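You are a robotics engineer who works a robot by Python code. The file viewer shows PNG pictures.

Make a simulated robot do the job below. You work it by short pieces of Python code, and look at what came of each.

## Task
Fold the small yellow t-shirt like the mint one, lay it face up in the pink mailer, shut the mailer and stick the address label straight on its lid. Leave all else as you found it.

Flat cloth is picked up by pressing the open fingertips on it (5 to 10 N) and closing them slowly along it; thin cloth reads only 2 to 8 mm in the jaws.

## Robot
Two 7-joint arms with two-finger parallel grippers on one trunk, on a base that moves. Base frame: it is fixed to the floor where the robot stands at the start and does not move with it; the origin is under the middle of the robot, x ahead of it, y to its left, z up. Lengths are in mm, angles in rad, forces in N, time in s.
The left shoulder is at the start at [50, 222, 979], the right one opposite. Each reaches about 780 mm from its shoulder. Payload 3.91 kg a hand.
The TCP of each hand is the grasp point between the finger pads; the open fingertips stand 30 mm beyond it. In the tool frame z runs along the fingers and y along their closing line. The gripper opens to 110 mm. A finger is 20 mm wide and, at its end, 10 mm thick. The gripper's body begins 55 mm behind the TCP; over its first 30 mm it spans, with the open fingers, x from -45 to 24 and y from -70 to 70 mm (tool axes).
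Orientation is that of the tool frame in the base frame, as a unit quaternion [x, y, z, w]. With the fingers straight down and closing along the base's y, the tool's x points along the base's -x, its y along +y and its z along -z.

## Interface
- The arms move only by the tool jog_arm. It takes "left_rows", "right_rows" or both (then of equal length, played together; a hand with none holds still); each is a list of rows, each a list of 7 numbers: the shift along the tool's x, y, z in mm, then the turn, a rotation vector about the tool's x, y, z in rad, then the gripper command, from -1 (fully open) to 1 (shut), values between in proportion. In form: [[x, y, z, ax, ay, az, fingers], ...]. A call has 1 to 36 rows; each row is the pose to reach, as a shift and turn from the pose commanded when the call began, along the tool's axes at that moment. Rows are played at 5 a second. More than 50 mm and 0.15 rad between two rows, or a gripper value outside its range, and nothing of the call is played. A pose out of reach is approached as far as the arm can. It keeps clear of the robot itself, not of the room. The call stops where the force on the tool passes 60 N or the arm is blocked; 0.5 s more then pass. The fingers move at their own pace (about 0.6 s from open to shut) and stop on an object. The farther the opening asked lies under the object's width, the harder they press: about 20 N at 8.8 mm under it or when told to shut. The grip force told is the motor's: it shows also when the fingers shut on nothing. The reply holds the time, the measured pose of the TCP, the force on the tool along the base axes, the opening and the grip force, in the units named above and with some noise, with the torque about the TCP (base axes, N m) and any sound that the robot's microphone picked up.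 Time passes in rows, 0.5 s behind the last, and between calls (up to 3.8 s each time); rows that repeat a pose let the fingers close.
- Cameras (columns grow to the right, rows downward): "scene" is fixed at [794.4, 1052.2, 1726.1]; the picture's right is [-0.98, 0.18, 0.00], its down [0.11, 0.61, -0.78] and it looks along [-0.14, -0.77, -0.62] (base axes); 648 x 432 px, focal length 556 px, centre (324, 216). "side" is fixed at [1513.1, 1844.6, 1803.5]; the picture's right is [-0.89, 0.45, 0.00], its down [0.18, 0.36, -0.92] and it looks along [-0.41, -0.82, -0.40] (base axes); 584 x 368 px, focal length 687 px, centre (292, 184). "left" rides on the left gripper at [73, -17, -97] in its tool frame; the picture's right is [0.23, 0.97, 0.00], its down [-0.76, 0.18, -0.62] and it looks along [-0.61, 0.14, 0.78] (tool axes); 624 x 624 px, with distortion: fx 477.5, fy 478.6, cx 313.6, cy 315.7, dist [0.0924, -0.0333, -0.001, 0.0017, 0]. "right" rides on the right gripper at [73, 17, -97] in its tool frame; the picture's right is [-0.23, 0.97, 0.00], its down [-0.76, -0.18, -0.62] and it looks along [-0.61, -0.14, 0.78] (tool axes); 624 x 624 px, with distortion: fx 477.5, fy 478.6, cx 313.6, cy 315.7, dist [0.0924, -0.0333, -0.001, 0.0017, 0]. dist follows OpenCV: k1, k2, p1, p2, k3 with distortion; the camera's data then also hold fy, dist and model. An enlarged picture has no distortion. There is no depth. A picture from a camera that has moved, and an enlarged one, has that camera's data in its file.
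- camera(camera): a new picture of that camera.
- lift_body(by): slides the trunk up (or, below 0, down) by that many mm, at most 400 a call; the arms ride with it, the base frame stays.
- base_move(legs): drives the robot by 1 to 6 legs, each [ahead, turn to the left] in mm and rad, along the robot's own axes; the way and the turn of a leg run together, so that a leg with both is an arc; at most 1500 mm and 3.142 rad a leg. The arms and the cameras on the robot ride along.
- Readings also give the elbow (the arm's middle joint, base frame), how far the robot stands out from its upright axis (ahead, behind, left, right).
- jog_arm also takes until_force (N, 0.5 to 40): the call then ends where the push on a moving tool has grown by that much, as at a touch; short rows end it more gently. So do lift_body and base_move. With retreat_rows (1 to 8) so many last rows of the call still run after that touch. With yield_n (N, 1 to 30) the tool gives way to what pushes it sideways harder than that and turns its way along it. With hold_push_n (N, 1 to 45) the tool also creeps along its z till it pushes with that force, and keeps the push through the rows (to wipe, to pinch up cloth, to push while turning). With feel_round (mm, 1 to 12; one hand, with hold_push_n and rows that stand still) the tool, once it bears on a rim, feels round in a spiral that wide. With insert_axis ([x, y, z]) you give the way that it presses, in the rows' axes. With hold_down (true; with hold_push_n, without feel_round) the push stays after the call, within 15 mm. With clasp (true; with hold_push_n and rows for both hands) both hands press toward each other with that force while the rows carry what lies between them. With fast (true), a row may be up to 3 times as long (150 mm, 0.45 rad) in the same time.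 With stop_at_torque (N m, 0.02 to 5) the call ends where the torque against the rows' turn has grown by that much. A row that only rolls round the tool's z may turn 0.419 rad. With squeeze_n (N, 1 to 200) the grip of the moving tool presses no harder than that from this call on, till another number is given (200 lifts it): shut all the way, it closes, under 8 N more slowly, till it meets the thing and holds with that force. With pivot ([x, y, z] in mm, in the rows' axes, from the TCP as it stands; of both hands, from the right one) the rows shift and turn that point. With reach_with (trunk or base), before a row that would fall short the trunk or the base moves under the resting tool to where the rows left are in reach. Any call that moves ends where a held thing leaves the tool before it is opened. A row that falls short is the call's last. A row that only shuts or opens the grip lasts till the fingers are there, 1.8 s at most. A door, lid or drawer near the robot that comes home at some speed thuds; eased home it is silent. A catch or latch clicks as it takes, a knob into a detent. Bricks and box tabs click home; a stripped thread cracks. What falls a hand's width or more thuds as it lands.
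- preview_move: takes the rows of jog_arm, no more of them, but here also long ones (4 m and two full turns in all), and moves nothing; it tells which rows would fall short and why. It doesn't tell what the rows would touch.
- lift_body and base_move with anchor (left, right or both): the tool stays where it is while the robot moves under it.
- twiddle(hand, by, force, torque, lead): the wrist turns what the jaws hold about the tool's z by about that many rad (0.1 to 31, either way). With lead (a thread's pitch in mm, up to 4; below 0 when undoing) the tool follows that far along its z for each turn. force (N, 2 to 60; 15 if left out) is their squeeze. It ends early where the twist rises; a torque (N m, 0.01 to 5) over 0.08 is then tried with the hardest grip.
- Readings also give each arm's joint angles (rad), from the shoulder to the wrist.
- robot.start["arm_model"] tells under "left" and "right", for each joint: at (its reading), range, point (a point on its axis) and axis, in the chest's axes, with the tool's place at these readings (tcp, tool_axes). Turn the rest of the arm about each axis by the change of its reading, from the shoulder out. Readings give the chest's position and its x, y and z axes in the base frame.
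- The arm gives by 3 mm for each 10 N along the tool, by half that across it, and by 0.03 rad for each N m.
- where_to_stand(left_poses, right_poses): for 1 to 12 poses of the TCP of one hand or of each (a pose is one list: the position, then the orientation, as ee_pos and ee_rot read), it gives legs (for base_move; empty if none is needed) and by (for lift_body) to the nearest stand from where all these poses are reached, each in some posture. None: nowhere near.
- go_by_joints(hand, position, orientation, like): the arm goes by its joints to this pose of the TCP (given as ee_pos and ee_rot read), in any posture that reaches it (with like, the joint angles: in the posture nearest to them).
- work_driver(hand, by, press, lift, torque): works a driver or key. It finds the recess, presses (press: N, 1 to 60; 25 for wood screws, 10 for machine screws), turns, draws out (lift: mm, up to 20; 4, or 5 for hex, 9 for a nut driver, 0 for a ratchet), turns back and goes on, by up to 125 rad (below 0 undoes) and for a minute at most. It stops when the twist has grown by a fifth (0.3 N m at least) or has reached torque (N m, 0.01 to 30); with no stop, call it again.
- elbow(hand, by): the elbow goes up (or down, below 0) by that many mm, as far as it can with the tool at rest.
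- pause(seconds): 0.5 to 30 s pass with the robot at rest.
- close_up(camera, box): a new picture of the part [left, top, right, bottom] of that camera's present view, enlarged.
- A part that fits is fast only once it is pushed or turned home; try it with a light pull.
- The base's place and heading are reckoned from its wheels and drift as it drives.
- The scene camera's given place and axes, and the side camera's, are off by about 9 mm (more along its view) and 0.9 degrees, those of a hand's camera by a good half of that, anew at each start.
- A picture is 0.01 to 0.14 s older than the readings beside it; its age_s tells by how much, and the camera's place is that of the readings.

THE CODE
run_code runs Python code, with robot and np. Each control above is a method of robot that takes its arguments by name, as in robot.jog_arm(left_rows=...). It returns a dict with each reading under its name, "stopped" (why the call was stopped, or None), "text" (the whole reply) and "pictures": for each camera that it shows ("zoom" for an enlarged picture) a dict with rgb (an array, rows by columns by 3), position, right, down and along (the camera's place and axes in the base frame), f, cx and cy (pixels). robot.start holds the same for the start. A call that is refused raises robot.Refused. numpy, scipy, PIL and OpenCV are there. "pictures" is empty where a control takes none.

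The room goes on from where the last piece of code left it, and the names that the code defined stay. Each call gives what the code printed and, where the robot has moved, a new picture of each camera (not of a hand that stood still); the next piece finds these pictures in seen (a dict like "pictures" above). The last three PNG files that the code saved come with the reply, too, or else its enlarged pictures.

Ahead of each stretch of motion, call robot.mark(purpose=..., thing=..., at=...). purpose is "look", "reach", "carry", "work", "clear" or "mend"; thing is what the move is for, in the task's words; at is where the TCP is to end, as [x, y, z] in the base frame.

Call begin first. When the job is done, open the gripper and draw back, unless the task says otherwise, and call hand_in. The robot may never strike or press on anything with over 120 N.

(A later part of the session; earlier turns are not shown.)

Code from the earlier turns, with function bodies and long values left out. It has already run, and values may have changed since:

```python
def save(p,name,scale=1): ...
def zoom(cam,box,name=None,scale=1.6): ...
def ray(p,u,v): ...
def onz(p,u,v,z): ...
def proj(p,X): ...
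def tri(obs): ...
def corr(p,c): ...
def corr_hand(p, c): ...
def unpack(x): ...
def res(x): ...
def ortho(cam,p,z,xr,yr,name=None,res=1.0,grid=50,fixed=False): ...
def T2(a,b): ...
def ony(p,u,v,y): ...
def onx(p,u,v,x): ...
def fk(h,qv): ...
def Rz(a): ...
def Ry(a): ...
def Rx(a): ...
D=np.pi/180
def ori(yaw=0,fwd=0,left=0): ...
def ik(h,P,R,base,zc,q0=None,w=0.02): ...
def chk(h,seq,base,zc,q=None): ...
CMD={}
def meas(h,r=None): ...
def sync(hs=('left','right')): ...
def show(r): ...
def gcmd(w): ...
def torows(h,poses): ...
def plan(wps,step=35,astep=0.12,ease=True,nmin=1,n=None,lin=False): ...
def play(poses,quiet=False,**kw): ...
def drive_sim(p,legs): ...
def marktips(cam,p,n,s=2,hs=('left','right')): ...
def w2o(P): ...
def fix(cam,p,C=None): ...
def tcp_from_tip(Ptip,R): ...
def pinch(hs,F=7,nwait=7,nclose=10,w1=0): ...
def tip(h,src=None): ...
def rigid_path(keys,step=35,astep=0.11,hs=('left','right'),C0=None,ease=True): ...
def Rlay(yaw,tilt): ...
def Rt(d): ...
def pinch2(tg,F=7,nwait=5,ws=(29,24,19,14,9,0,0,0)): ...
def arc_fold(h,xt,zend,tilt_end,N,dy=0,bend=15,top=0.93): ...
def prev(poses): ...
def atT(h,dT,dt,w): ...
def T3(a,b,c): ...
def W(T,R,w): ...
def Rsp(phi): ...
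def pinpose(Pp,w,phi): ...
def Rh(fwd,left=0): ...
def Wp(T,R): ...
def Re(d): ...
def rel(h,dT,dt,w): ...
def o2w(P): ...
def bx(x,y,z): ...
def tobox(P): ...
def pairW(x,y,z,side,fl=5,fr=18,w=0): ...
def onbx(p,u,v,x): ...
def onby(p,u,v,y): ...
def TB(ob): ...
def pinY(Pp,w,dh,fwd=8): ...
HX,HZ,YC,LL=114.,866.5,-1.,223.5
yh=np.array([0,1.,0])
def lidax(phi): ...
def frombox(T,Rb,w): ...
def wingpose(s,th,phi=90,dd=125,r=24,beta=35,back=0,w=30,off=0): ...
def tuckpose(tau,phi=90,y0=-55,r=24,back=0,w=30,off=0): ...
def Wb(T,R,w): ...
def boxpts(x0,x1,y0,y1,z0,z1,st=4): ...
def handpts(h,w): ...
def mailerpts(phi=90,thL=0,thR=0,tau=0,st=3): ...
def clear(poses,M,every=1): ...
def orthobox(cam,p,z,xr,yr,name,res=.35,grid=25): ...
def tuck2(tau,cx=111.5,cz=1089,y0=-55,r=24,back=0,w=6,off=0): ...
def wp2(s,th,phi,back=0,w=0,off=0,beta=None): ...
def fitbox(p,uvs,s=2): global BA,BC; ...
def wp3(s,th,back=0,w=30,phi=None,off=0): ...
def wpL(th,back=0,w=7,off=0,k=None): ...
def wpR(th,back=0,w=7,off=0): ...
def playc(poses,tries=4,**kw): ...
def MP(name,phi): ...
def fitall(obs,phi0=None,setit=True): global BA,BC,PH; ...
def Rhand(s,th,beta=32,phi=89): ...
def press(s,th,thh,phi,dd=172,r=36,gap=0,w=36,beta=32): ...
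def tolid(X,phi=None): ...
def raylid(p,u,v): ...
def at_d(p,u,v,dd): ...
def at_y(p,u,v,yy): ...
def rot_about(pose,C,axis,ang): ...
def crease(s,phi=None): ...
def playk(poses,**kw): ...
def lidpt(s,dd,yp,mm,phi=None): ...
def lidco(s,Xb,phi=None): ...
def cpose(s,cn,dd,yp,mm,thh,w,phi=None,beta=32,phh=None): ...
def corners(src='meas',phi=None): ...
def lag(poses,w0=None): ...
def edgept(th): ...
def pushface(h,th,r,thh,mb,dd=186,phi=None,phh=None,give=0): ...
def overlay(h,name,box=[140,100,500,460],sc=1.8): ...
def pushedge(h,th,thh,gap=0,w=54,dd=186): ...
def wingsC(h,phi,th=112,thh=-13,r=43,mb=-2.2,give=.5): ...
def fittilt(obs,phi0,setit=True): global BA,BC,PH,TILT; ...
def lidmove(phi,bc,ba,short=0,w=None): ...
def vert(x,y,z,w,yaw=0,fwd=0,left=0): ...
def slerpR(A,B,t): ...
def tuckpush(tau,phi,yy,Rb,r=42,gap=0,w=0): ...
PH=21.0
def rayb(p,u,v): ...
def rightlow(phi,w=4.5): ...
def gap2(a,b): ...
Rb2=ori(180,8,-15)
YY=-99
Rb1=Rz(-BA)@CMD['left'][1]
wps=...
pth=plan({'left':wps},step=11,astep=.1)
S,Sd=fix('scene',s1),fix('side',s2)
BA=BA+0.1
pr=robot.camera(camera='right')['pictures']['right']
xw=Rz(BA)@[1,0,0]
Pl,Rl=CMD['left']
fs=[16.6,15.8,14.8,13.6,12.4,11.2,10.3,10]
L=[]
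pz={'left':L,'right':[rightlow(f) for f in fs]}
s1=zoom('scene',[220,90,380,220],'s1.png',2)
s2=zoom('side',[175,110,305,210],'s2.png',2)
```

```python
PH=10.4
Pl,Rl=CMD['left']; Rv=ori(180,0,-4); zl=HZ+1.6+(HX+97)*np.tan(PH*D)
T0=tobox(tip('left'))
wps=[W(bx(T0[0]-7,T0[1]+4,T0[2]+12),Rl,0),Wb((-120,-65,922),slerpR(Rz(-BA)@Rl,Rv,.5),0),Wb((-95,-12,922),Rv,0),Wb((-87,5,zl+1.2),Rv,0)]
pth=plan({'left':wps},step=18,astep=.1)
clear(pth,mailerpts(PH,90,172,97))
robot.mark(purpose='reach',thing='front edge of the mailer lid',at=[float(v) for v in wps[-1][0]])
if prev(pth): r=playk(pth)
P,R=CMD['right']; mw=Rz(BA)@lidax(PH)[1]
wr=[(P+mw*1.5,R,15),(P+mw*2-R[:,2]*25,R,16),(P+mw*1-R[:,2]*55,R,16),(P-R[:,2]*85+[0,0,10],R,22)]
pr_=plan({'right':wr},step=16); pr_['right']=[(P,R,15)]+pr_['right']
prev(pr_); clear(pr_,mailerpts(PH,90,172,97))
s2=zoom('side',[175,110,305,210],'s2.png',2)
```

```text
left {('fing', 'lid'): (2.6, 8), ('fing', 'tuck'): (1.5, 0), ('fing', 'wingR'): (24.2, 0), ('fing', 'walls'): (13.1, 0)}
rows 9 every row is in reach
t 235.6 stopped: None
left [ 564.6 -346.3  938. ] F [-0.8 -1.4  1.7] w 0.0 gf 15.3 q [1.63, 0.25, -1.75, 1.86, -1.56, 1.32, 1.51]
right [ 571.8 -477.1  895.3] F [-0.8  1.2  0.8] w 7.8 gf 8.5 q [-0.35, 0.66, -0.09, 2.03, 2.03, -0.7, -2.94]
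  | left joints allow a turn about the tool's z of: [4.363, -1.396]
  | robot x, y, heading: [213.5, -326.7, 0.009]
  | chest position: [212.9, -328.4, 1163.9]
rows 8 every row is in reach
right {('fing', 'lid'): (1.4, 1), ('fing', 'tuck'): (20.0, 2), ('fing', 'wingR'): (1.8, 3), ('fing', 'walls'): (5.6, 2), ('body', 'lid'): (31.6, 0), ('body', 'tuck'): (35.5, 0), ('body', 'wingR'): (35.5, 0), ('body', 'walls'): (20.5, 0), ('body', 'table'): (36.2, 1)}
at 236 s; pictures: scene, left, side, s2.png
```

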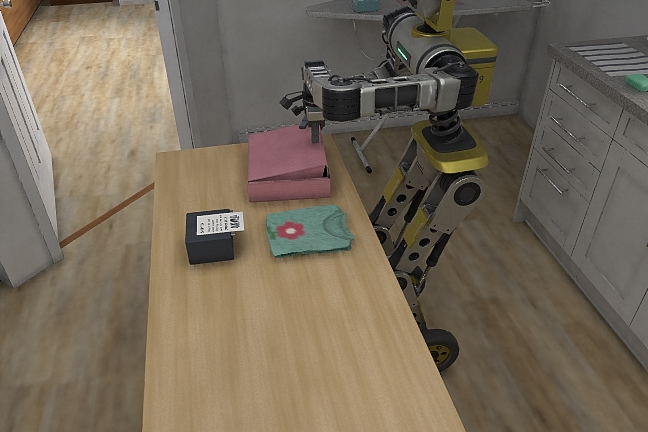

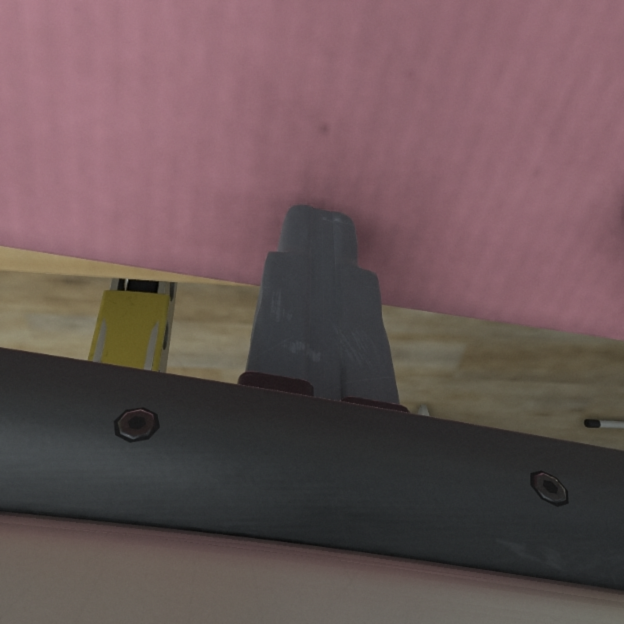

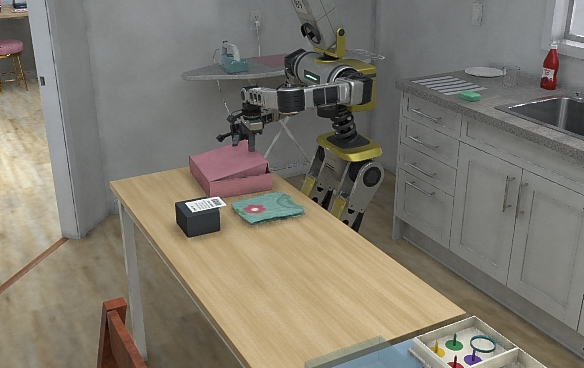

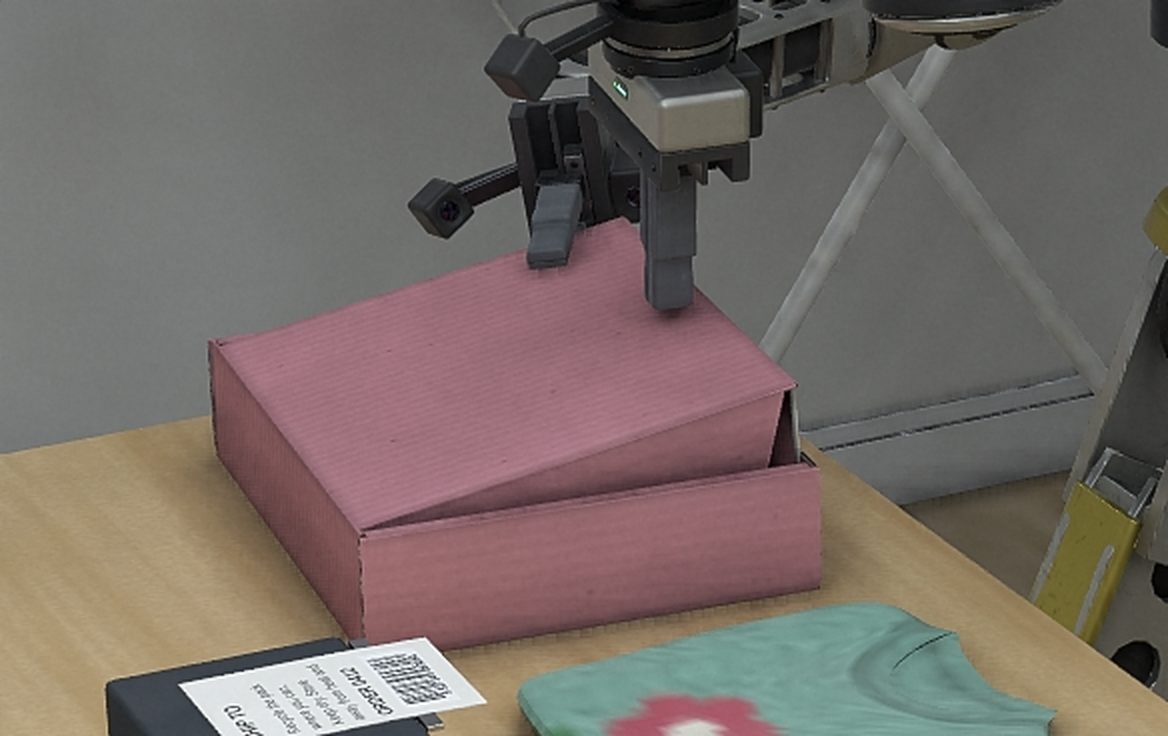

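```python
robot.mark(purpose='clear',thing='right edge of the mailer lid',at=[float(v) for v in wr[-1][0]])
r=playc(pr_)
s1=zoom('scene',[220,90,380,220],'s1.png',2)
s2=zoom('side',[175,110,305,210],'s2.png',2)
```

```text
t 237.8 stopped: None
left [ 564.5 -346.6  938.1] F [ 0.7 -1.1  0. ] w 0.0 gf 15.9 q [1.63, 0.24, -1.75, 1.86, -1.56, 1.32, 1.51]
right [ 530.3 -550.7  913.2] F [ 0.   0.6 -4.9] w 21.3 gf 1.9 q [-0.56, 0.53, 0.33, 2.08, 2.05, -1.05, -2.92]
  | right joints allow a turn about the tool's z of: [6.283, -0.175]
  | robot x, y, heading: [213.5, -326.7, 0.009]
  | chest position: [213.1, -328.5, 1163.6]
at 238 s; pictures: scene, right, side, s1.png, s2.png
```

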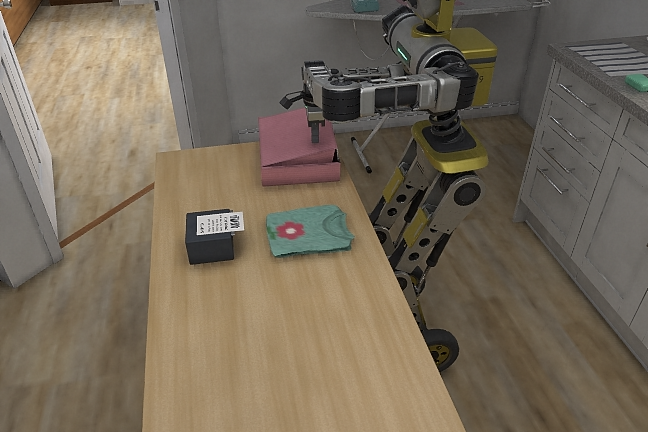

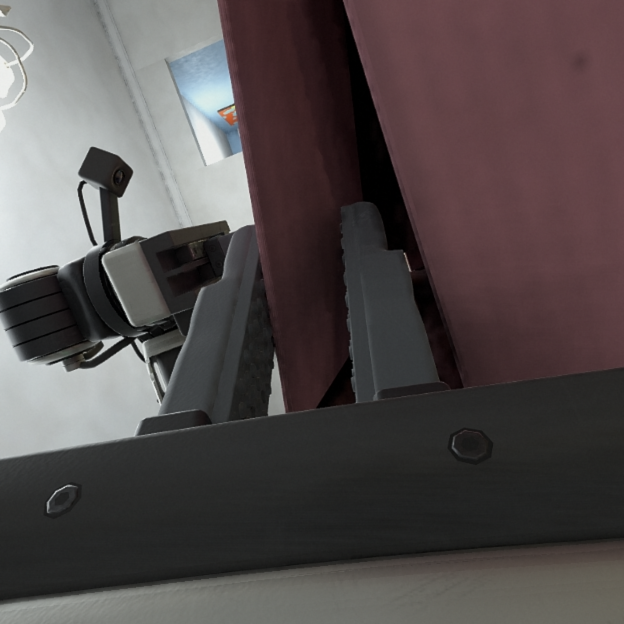

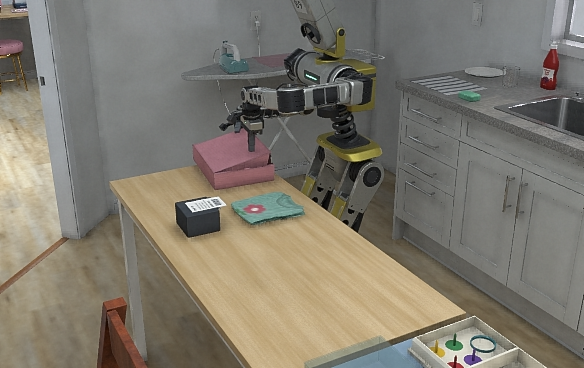

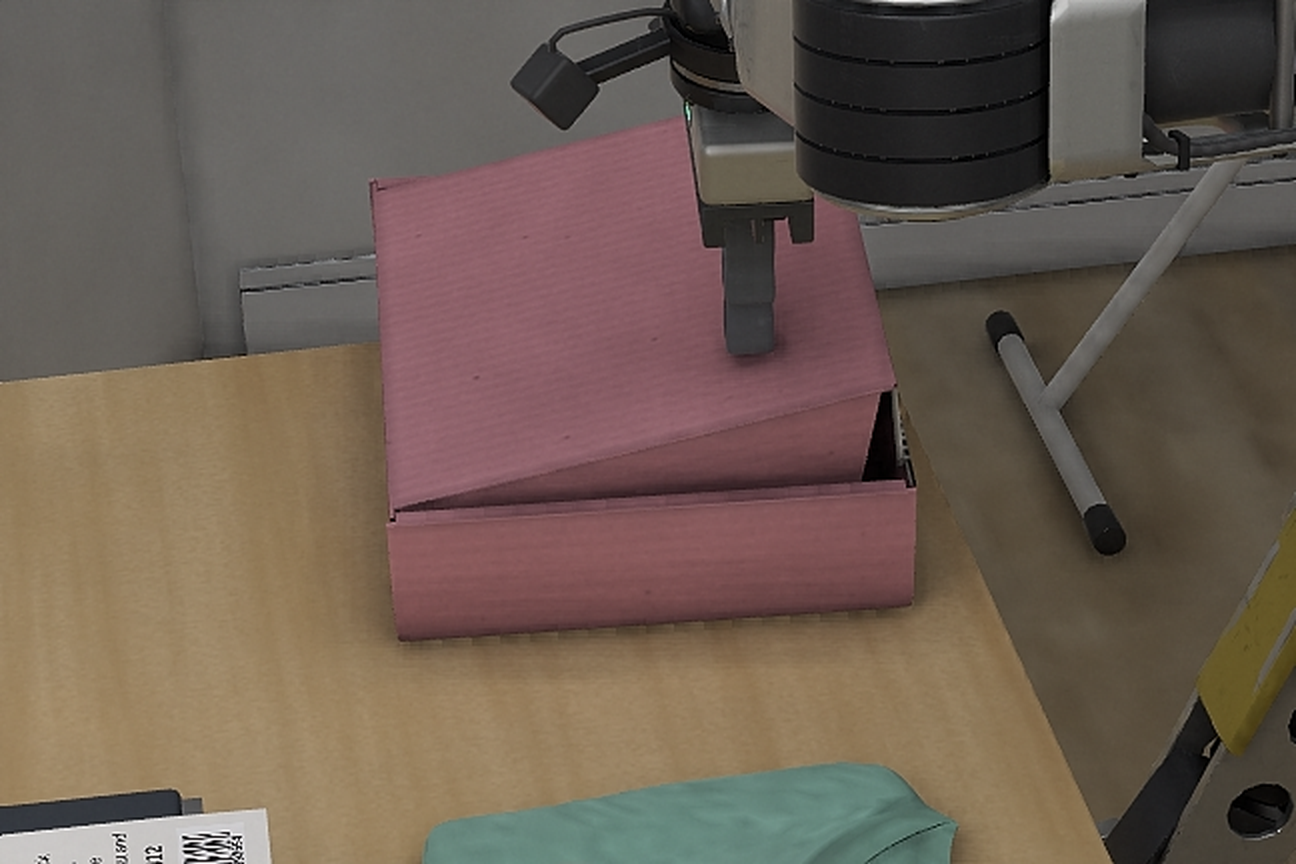

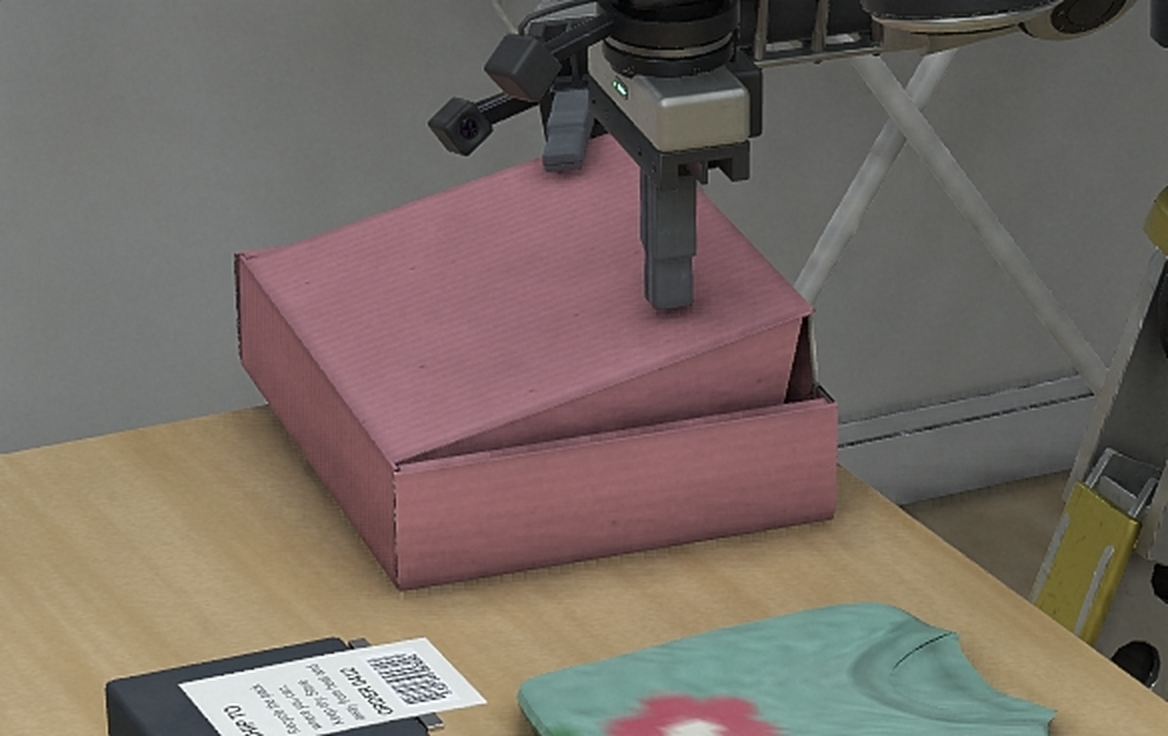

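```python
S,Sd=fix('scene',s1),fix('side',s2)
Q={}
for nm,a,b in(('FLb',(912,604),(833,518)),('FLt',(916,486),(835,404)),('BLt',(387,523),(395,471)),('BLb',(400,640),(400,589)),('BRt',(370,181),(235,254)),('tL',(895,384),(811,311))):
    X,e=tri([(S,a[0]/2,a[1]/2),(Sd,b[0]/2,b[1]/2)]); Q[nm]=X; print(nm,X.round(1),e)
yaw=np.arctan2(*(Q['BLt']-Q['FLt'])[[1,0]]); cen=(Q['FLt']+Q['BRt'])/2; print('yaw',yaw,'centre',cen, 'roll',np.degrees(np.arcsin((Q['BRt'][2]-Q['BLt'][2])/283)))
print('right tcp',CMD['right'][0],meas('right')[0],'left tip',tip('left'))
```

```text
FLb [ 500.8 -291.3  799. ] [0.1, 0.1]
FLt [ 499.9 -289.6  862. ] [0.4, 0.4]
BLt [ 731.5 -297.4  866.5] [0.2, 0.2]
BLb [ 730.1 -302.7  801.7] [0.3, 0.3]
BRt [ 712.1 -581.   882.7] [0.2, 0.2]
tL [ 508.5 -297.3  910.4] [0.0, 0.0]
yaw -0.03371876862491009 centre [ 606.  -435.3  872.3] roll 3.2716978583834053
right tcp [ 531.3 -551.2  913.4] [ 530.3 -550.7  913.2] left tip [ 564.5 -348.8  908. ]
at 238 s; pictures: none, as the robot has not moved
```

```python
Pg,Rg,_=pz['right'][-1]            # the grip pose before the drag; box was then about (648.3,-360.6), yaw -0.075
Cold=np.array([648.3,-360.6,0]); Cnew=np.array([637,-355.5,0]); dyaw=0.095
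Pn=Cnew+Rz(dyaw)@(Pg-Cold)+[0,0,-0.5]; Rn=Rz(dyaw)@Rg
P,R=CMD['right']; print(Pn,Pg)
wps=[(P+[1,2,-8],R,10),(np.r_[P[:2]+0.2*(Pn-P)[:2],Pg[2]+2],slerpR(R,Rn,.15),4.5),(Pn,Rn,4.5)]
pm=plan({'right':wps},step=16)
pm['right']=[(a,b,(4.5 if w<9 else w)) for a,b,w in pm['right']]
print([round(float(p[2]),1) for p in pm['right']])
robot.mark(purpose='mend',thing='pink mailer',at=[float(v) for v in Pn])
if prev(pm): r=playc(pm)
s1=zoom('scene',[220,90,380,220],'s1.png',2)
s2=zoom('side',[175,110,305,210],'s2.png',2)
```

```text
[ 572.8 -479.   895.4] [ 572.7 -477.4  895.9]
[12.2, 4.5, 4.5, 4.5, 4.5, 4.5, 4.5]
rows 7 every row is in reach
t 239.8 stopped: None
left [ 564.5 -346.6  938.1] F [ 0.8 -1.2  0. ] w 0.0 gf 15.8 q [1.63, 0.24, -1.75, 1.86, -1.56, 1.32, 1.51]
right [ 572.4 -479.1  894.6] F [ 0.5 -0.4 -1.5] w 7.2 gf 6.6 q [-0.3, 0.51, 0.02, 1.98, 1.9, -0.98, -2.86]
  | right joints allow a turn about the tool's z of: [6.283, -0.175]
  | robot x, y, heading: [213.5, -326.7, 0.009]
  | chest position: [213.1, -328.4, 1163.6]
at 240 s; pictures: scene, right, side, s1.png, s2.png
```

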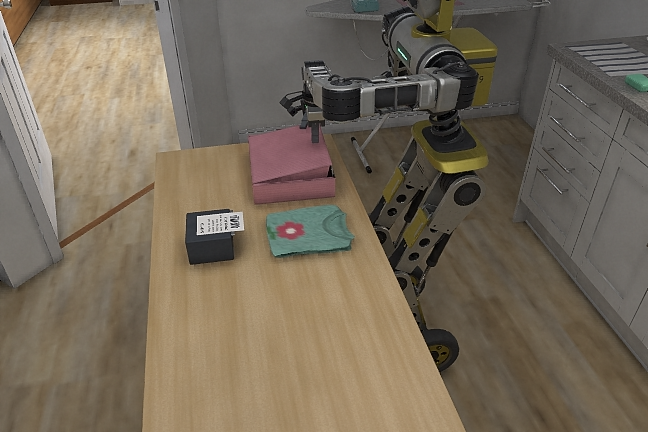

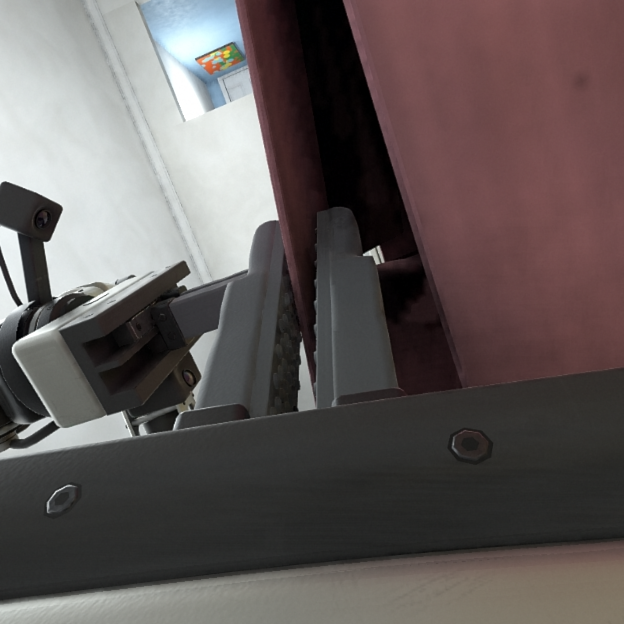

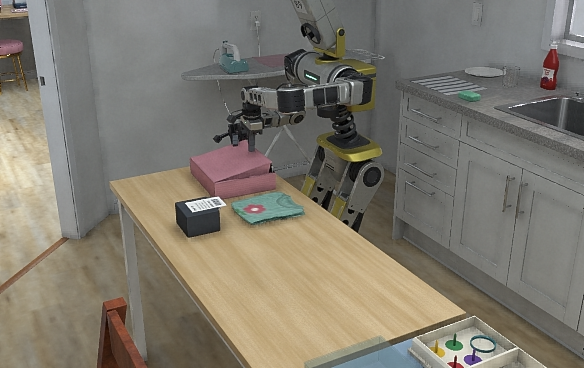

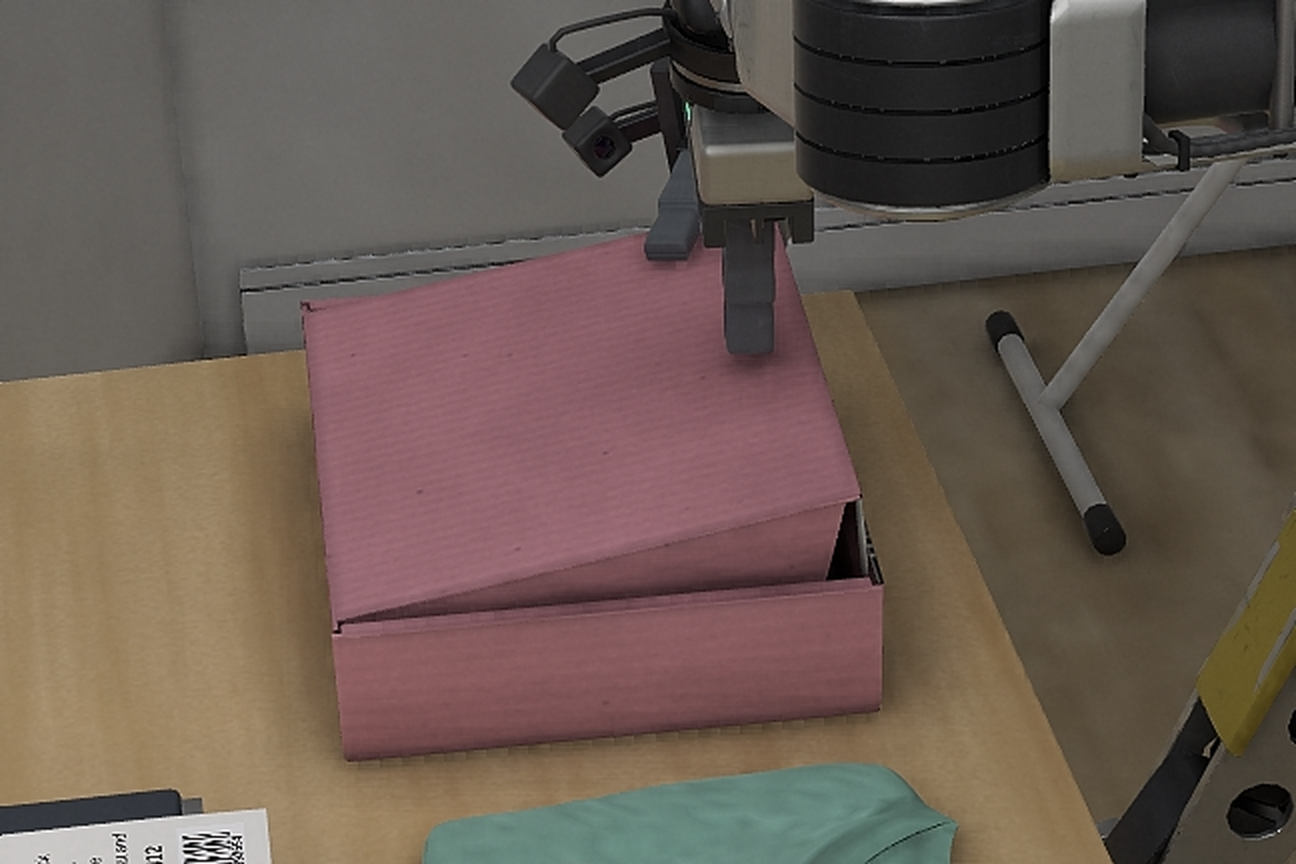

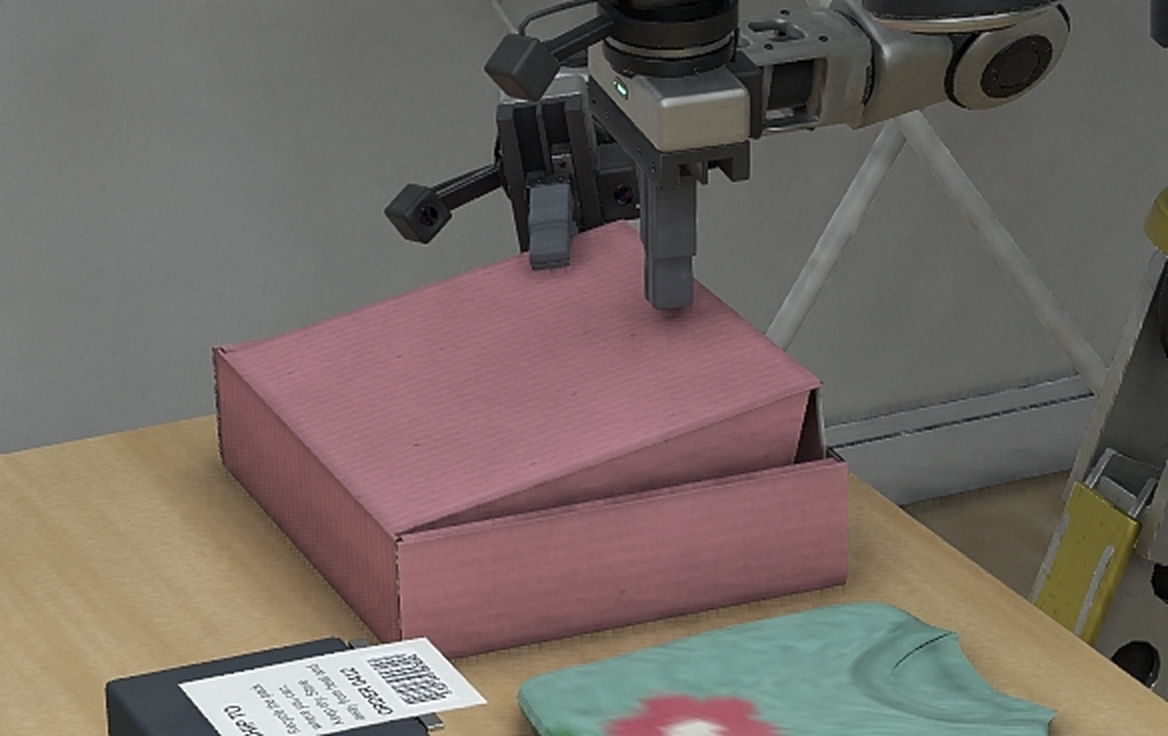

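```python
S,Sd=fix('scene',s1),fix('side',s2)
BC=np.array([638,-355.,0]); BA=0.01
fittilt([(S,'FLb',880,709),(Sd,'FLb',846,582),(Sd,'tR',624,221),(S,'tL',859,494),(Sd,'tL',821,383),(S,'FLt',882,585),(Sd,'FLt',847,461),(S,'BLb',346,760),(Sd,'BRb',223,464)],9.5)
cm=corners(); print('left tip',tobox(tip('left')))
print('tL',TB([(S,859/2,494/2),(Sd,821/2,383/2)]))
O=cm['right']['O']; phe=PH-np.degrees((O[2]+1.5)/O[0]); print('lid angle by the upper pad',phe)
```

```text
fit [642.3557, -353.8155, -0.0261, 9.5143, 0.1247] {'FLb0': 0.7, 'FLb1': 0.9, 'tR2': 1.3, 'tL3': 0.6, 'tL4': 1.6, 'FLt5': 0.7, 'FLt6': 0.1, 'BLb7': 0.4, 'BRb8': 0.6}
meas left {'O': [206.2, -123.1, -7.7], 'I': [206.2, -123.1, -7.7]}
meas right {'O': [180.3, -37.8, -0.3], 'I': [180.2, -37.5, 6.9]}
left tip [-77.9   3.  908. ]
tL (array([-107.2,  127.7,  903.6]), [0.4, 0.4])
lid angle by the upper pad 9.137015899012116
at 240 s; pictures: none, as the robot has not moved
```

```python
PH=9.3; Rv=ori(180,0,-6); zl=HZ+1.5+(HX+103)*np.tan(PH*D); print(zl)
wps=[Wb((-88,-35,910),Rv,0),Wb((-93,-60,907),Rv,0),Wb((-93,-61,zl-0.3),Rv,0)]
pth=plan({'left':wps},step=16)
P,R=CMD['right']; mw=Rz(BA)@lidax(PH)[1]
print(gap2(pth['left'][-1],(P-mw*4.4,R,26)))
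robot.mark(purpose='mend',thing='front edge of the mailer lid',at=[float(v) for v in wps[-1][0]])
if prev(pth): r=playk(pth)
pr_={'right':[(P,R,15),(P-mw*3,R,15),(P-mw*4.5,R,25),(P-mw*4.5-R[:,2]*5,R,25),(P-mw*4.5-R[:,2]*14,R,25),(P-mw*4.5-R[:,2]*22,R,25)]}
robot.mark(purpose='clear',thing='right edge of the mailer lid',at=[float(v) for v in pr_['right'][-1][0]])
if prev(pr_): r=playc(pr_)
s1=zoom('scene',[220,90,380,220],'s1.png',2)
s2=zoom('side',[175,110,305,210],'s2.png',2)
```

```text
903.5351127793168
32.7
rows 5 every row is in reach
t 241.1 stopped: None
left [ 547.8 -408.9  933.8] F [1.6 1.2 4.1] w 0.0 gf 16.1 q [1.6, 0.06, -1.73, 1.75, -1.58, 1.3, 1.66]
right [ 572.4 -479.2  894.4] F [ 0.5  0.  -1.2] w 7.2 gf 6.7 q [-0.3, 0.51, 0.02, 1.98, 1.9, -0.98, -2.87]
  | left joints allow a turn about the tool's z of: [4.538, -1.222]
  | robot x, y, heading: [213.5, -326.6, 0.009]
  | chest position: [213.0, -328.2, 1163.6]
rows 6 every row is in reach
t 243.0 stopped: None
left [ 548.1 -409.2  934. ] F [ 2.  -0.3  5.6] w 0.0 gf 15.7 q [1.6, 0.06, -1.73, 1.75, -1.58, 1.3, 1.66]
right [ 564.2 -498.9  900.6] F [ 0.4  0.6 -5.2] w 25.8 gf 2.1 q [-0.34, 0.53, 0.09, 1.99, 1.95, -1.02, -2.88]
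  | right joints allow a turn about the tool's z of: [6.283, -0.175]
  | robot x, y, heading: [213.5, -326.7, 0.009]
  | chest position: [213.1, -328.5, 1163.6]
at 243 s; pictures: scene, right, left, side, s1.png, s2.png
```

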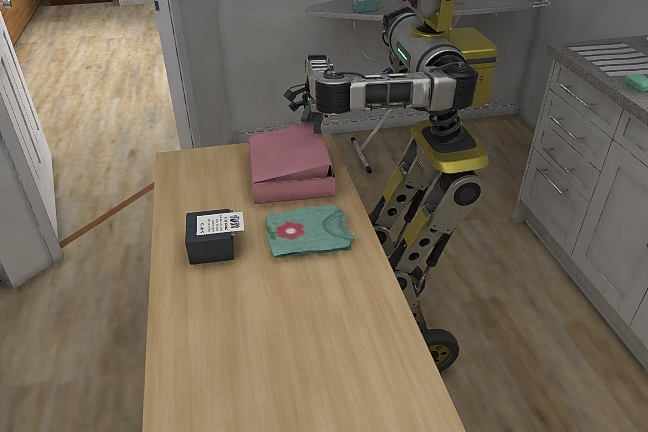

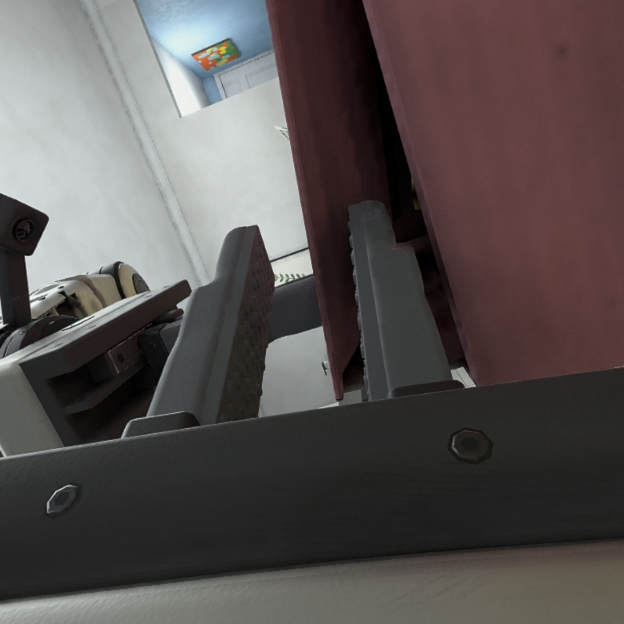

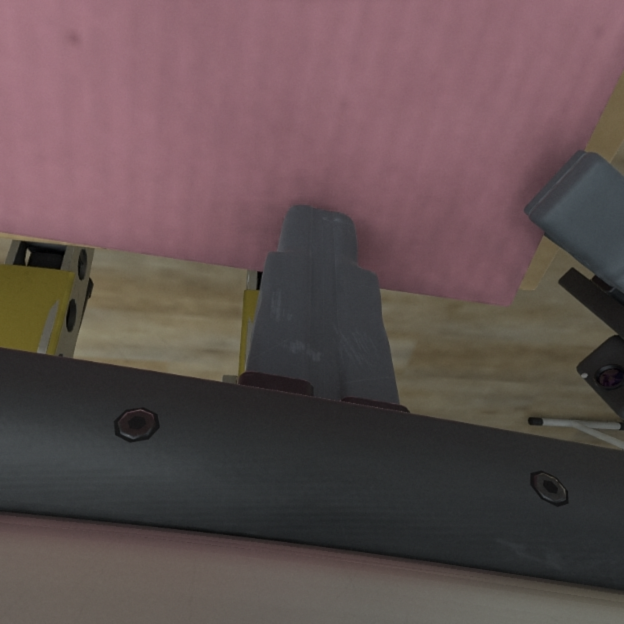

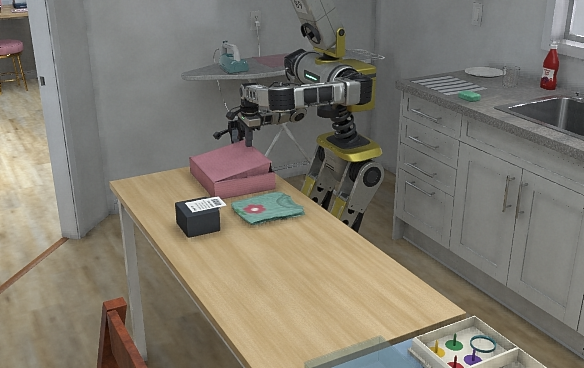

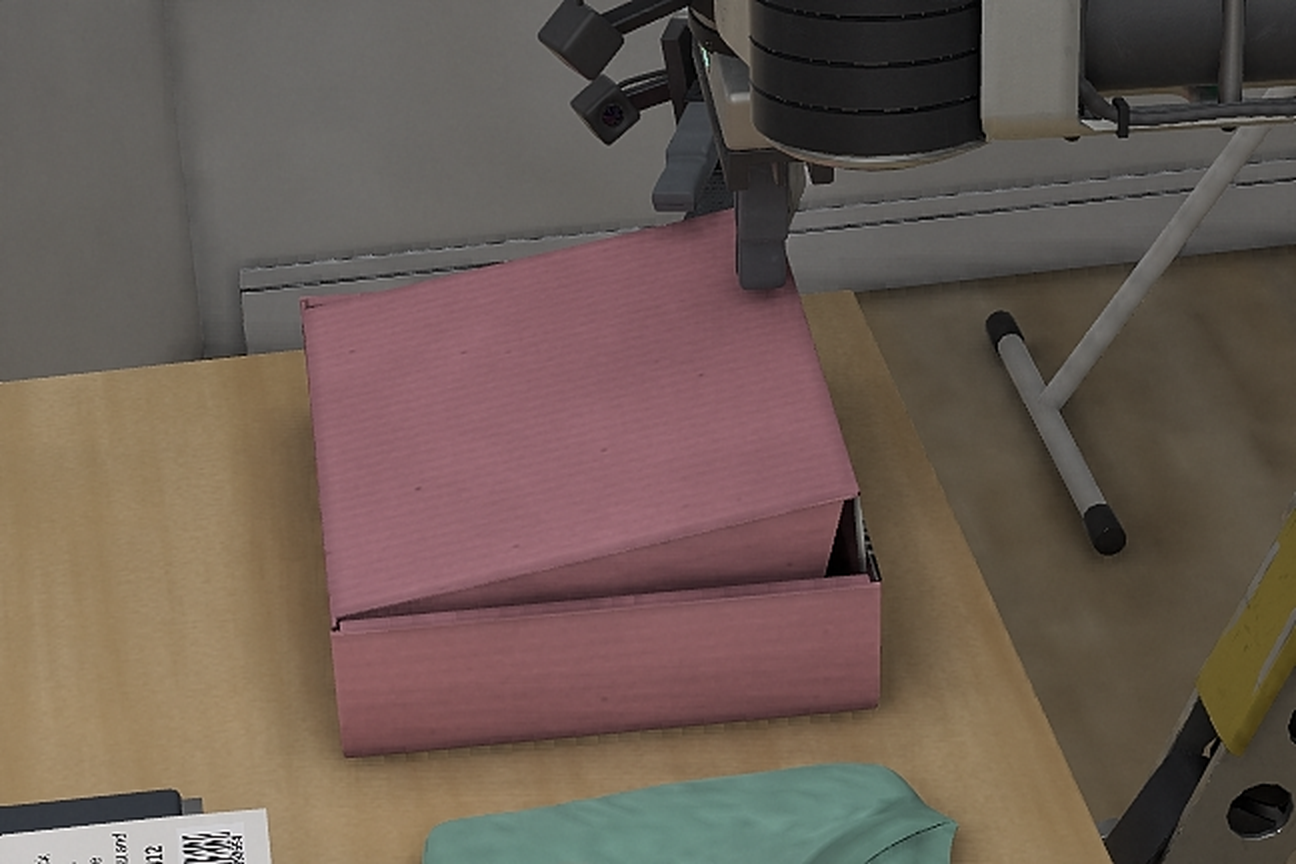

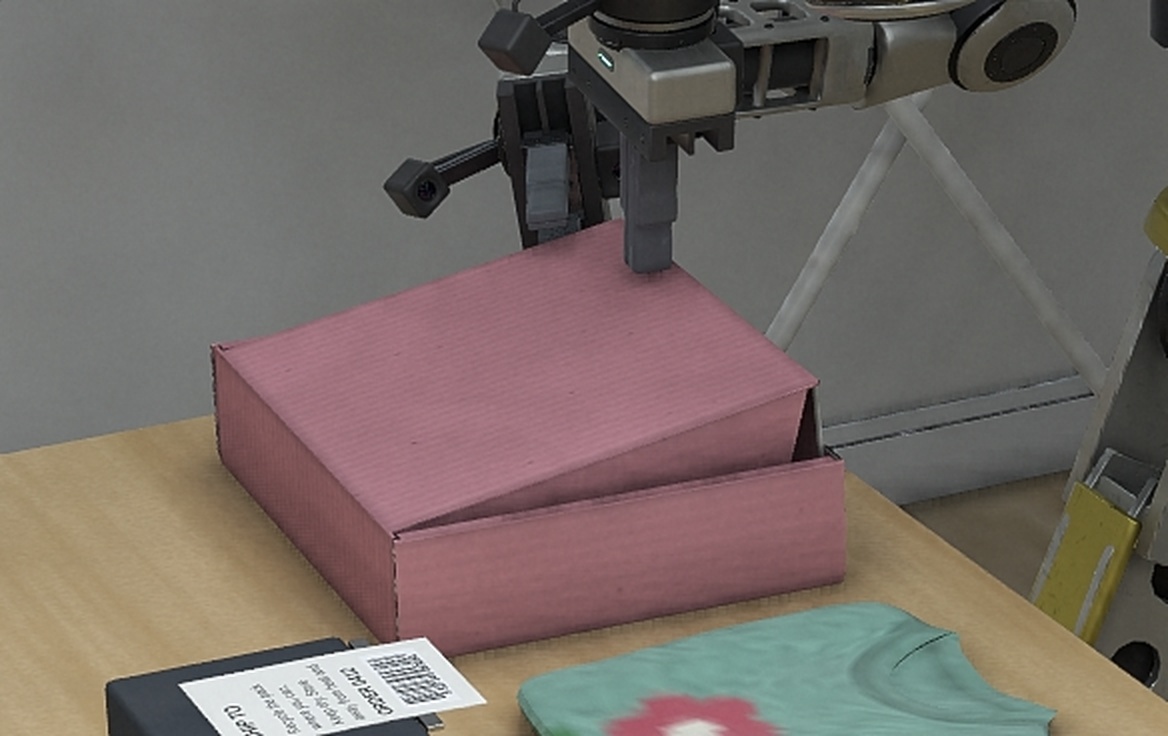

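```python
P,R=CMD['right']
pr_={'right':[(P-R[:,2]*k+[0,0,dz],R,25) for k,dz in((6,0),(14,0),(23,0),(33,1),(46,4),(58,10),(64,14))]}
if prev(pr_): r=playc(pr_)
s1=zoom('scene',[220,90,380,220],'s1.png',2)
```

```text
rows 7 every row is in reach
t 244.9 stopped: None
left [ 547.9 -409.1  933.5] F [1.8 0.6 3.8] w 0.0 gf 15.7 q [1.6, 0.06, -1.74, 1.75, -1.58, 1.3, 1.66]
right [ 538.7 -557.2  921. ] F [ 0.4 -0.1 -3.2] w 24.9 gf 0.0 q [-0.47, 0.59, 0.31, 2.0, 2.1, -1.15, -2.92]
  | right joints allow a turn about the tool's z of: [6.283, -0.175]
  | robot x, y, heading: [213.5, -326.7, 0.009]
  | chest position: [212.9, -328.4, 1164.5]
at 245 s; pictures: scene, right, side, s1.png
```

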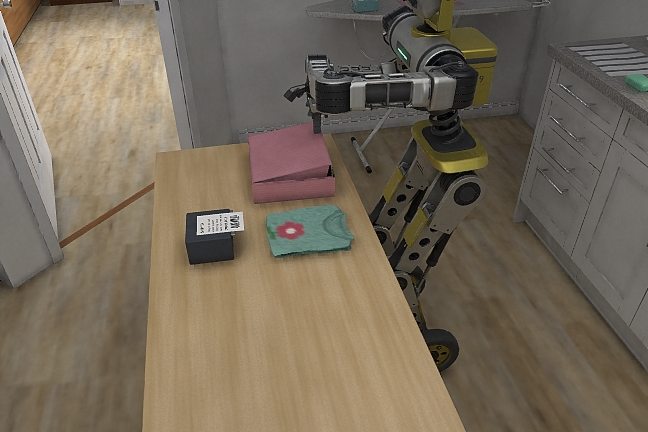

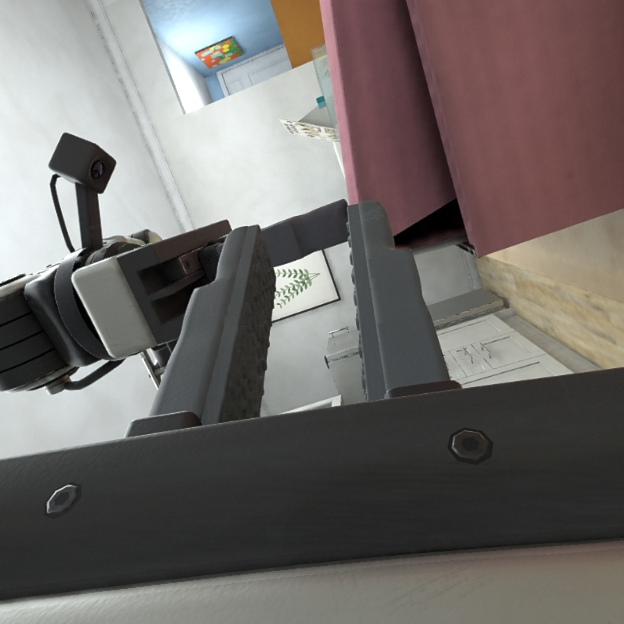

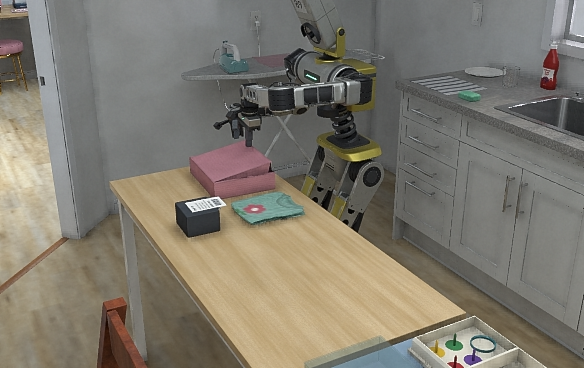

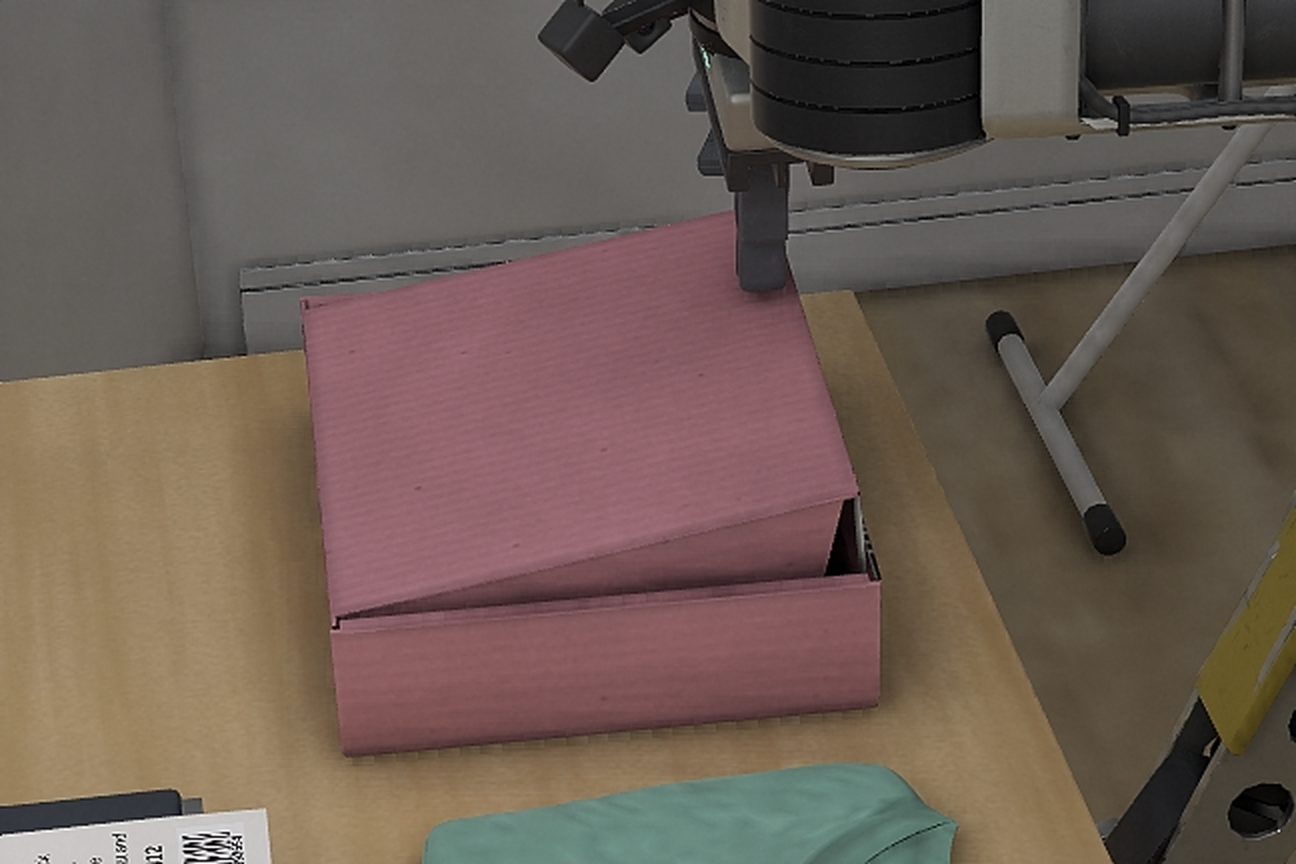

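```python
Pl,Rl=CMD['left']; xw=Rz(BA)@[1,0,0]
rows=[(Pl+[0,0,-dz]-xw*2.0*min(1,dz/30),Rl,0) for dz in (3,8,13,18,23,27,31,34,36,38,40)]
robot.mark(purpose='work',thing='press the mailer lid shut',at=[float(v) for v in rows[-3][0]])
r=play({'left':rows},until_force=9)
print(tobox(meas('left')[0]+meas('left')[1]@[0,0,30]))
s1=zoom('scene',[220,90,380,220],'s1.png',2)
s2=zoom('side',[175,110,305,210],'s2.png',2)
```

```text
t 247.6 stopped: None
left [ 546.3 -409.2  892.8] F [ 1.2 -0.2  2.5] w 0.0 gf 16.1 q [1.53, 0.04, -1.8, 1.73, -1.66, 1.24, 1.66]
right [ 538.7 -557.3  921.4] F [ 0.4  0.2 -2.6] w 24.9 gf 0.1 q [-0.47, 0.59, 0.31, 2.0, 2.1, -1.15, -2.92]
  | left joints allow a turn about the tool's z of: [4.538, -1.396]
  | robot x, y, heading: [213.5, -326.7, 0.009]
  | chest position: [213.0, -328.5, 1164.4]
[-94.5 -61.  863. ]
at 248 s; pictures: scene, left, side, s1.png, s2.png
```

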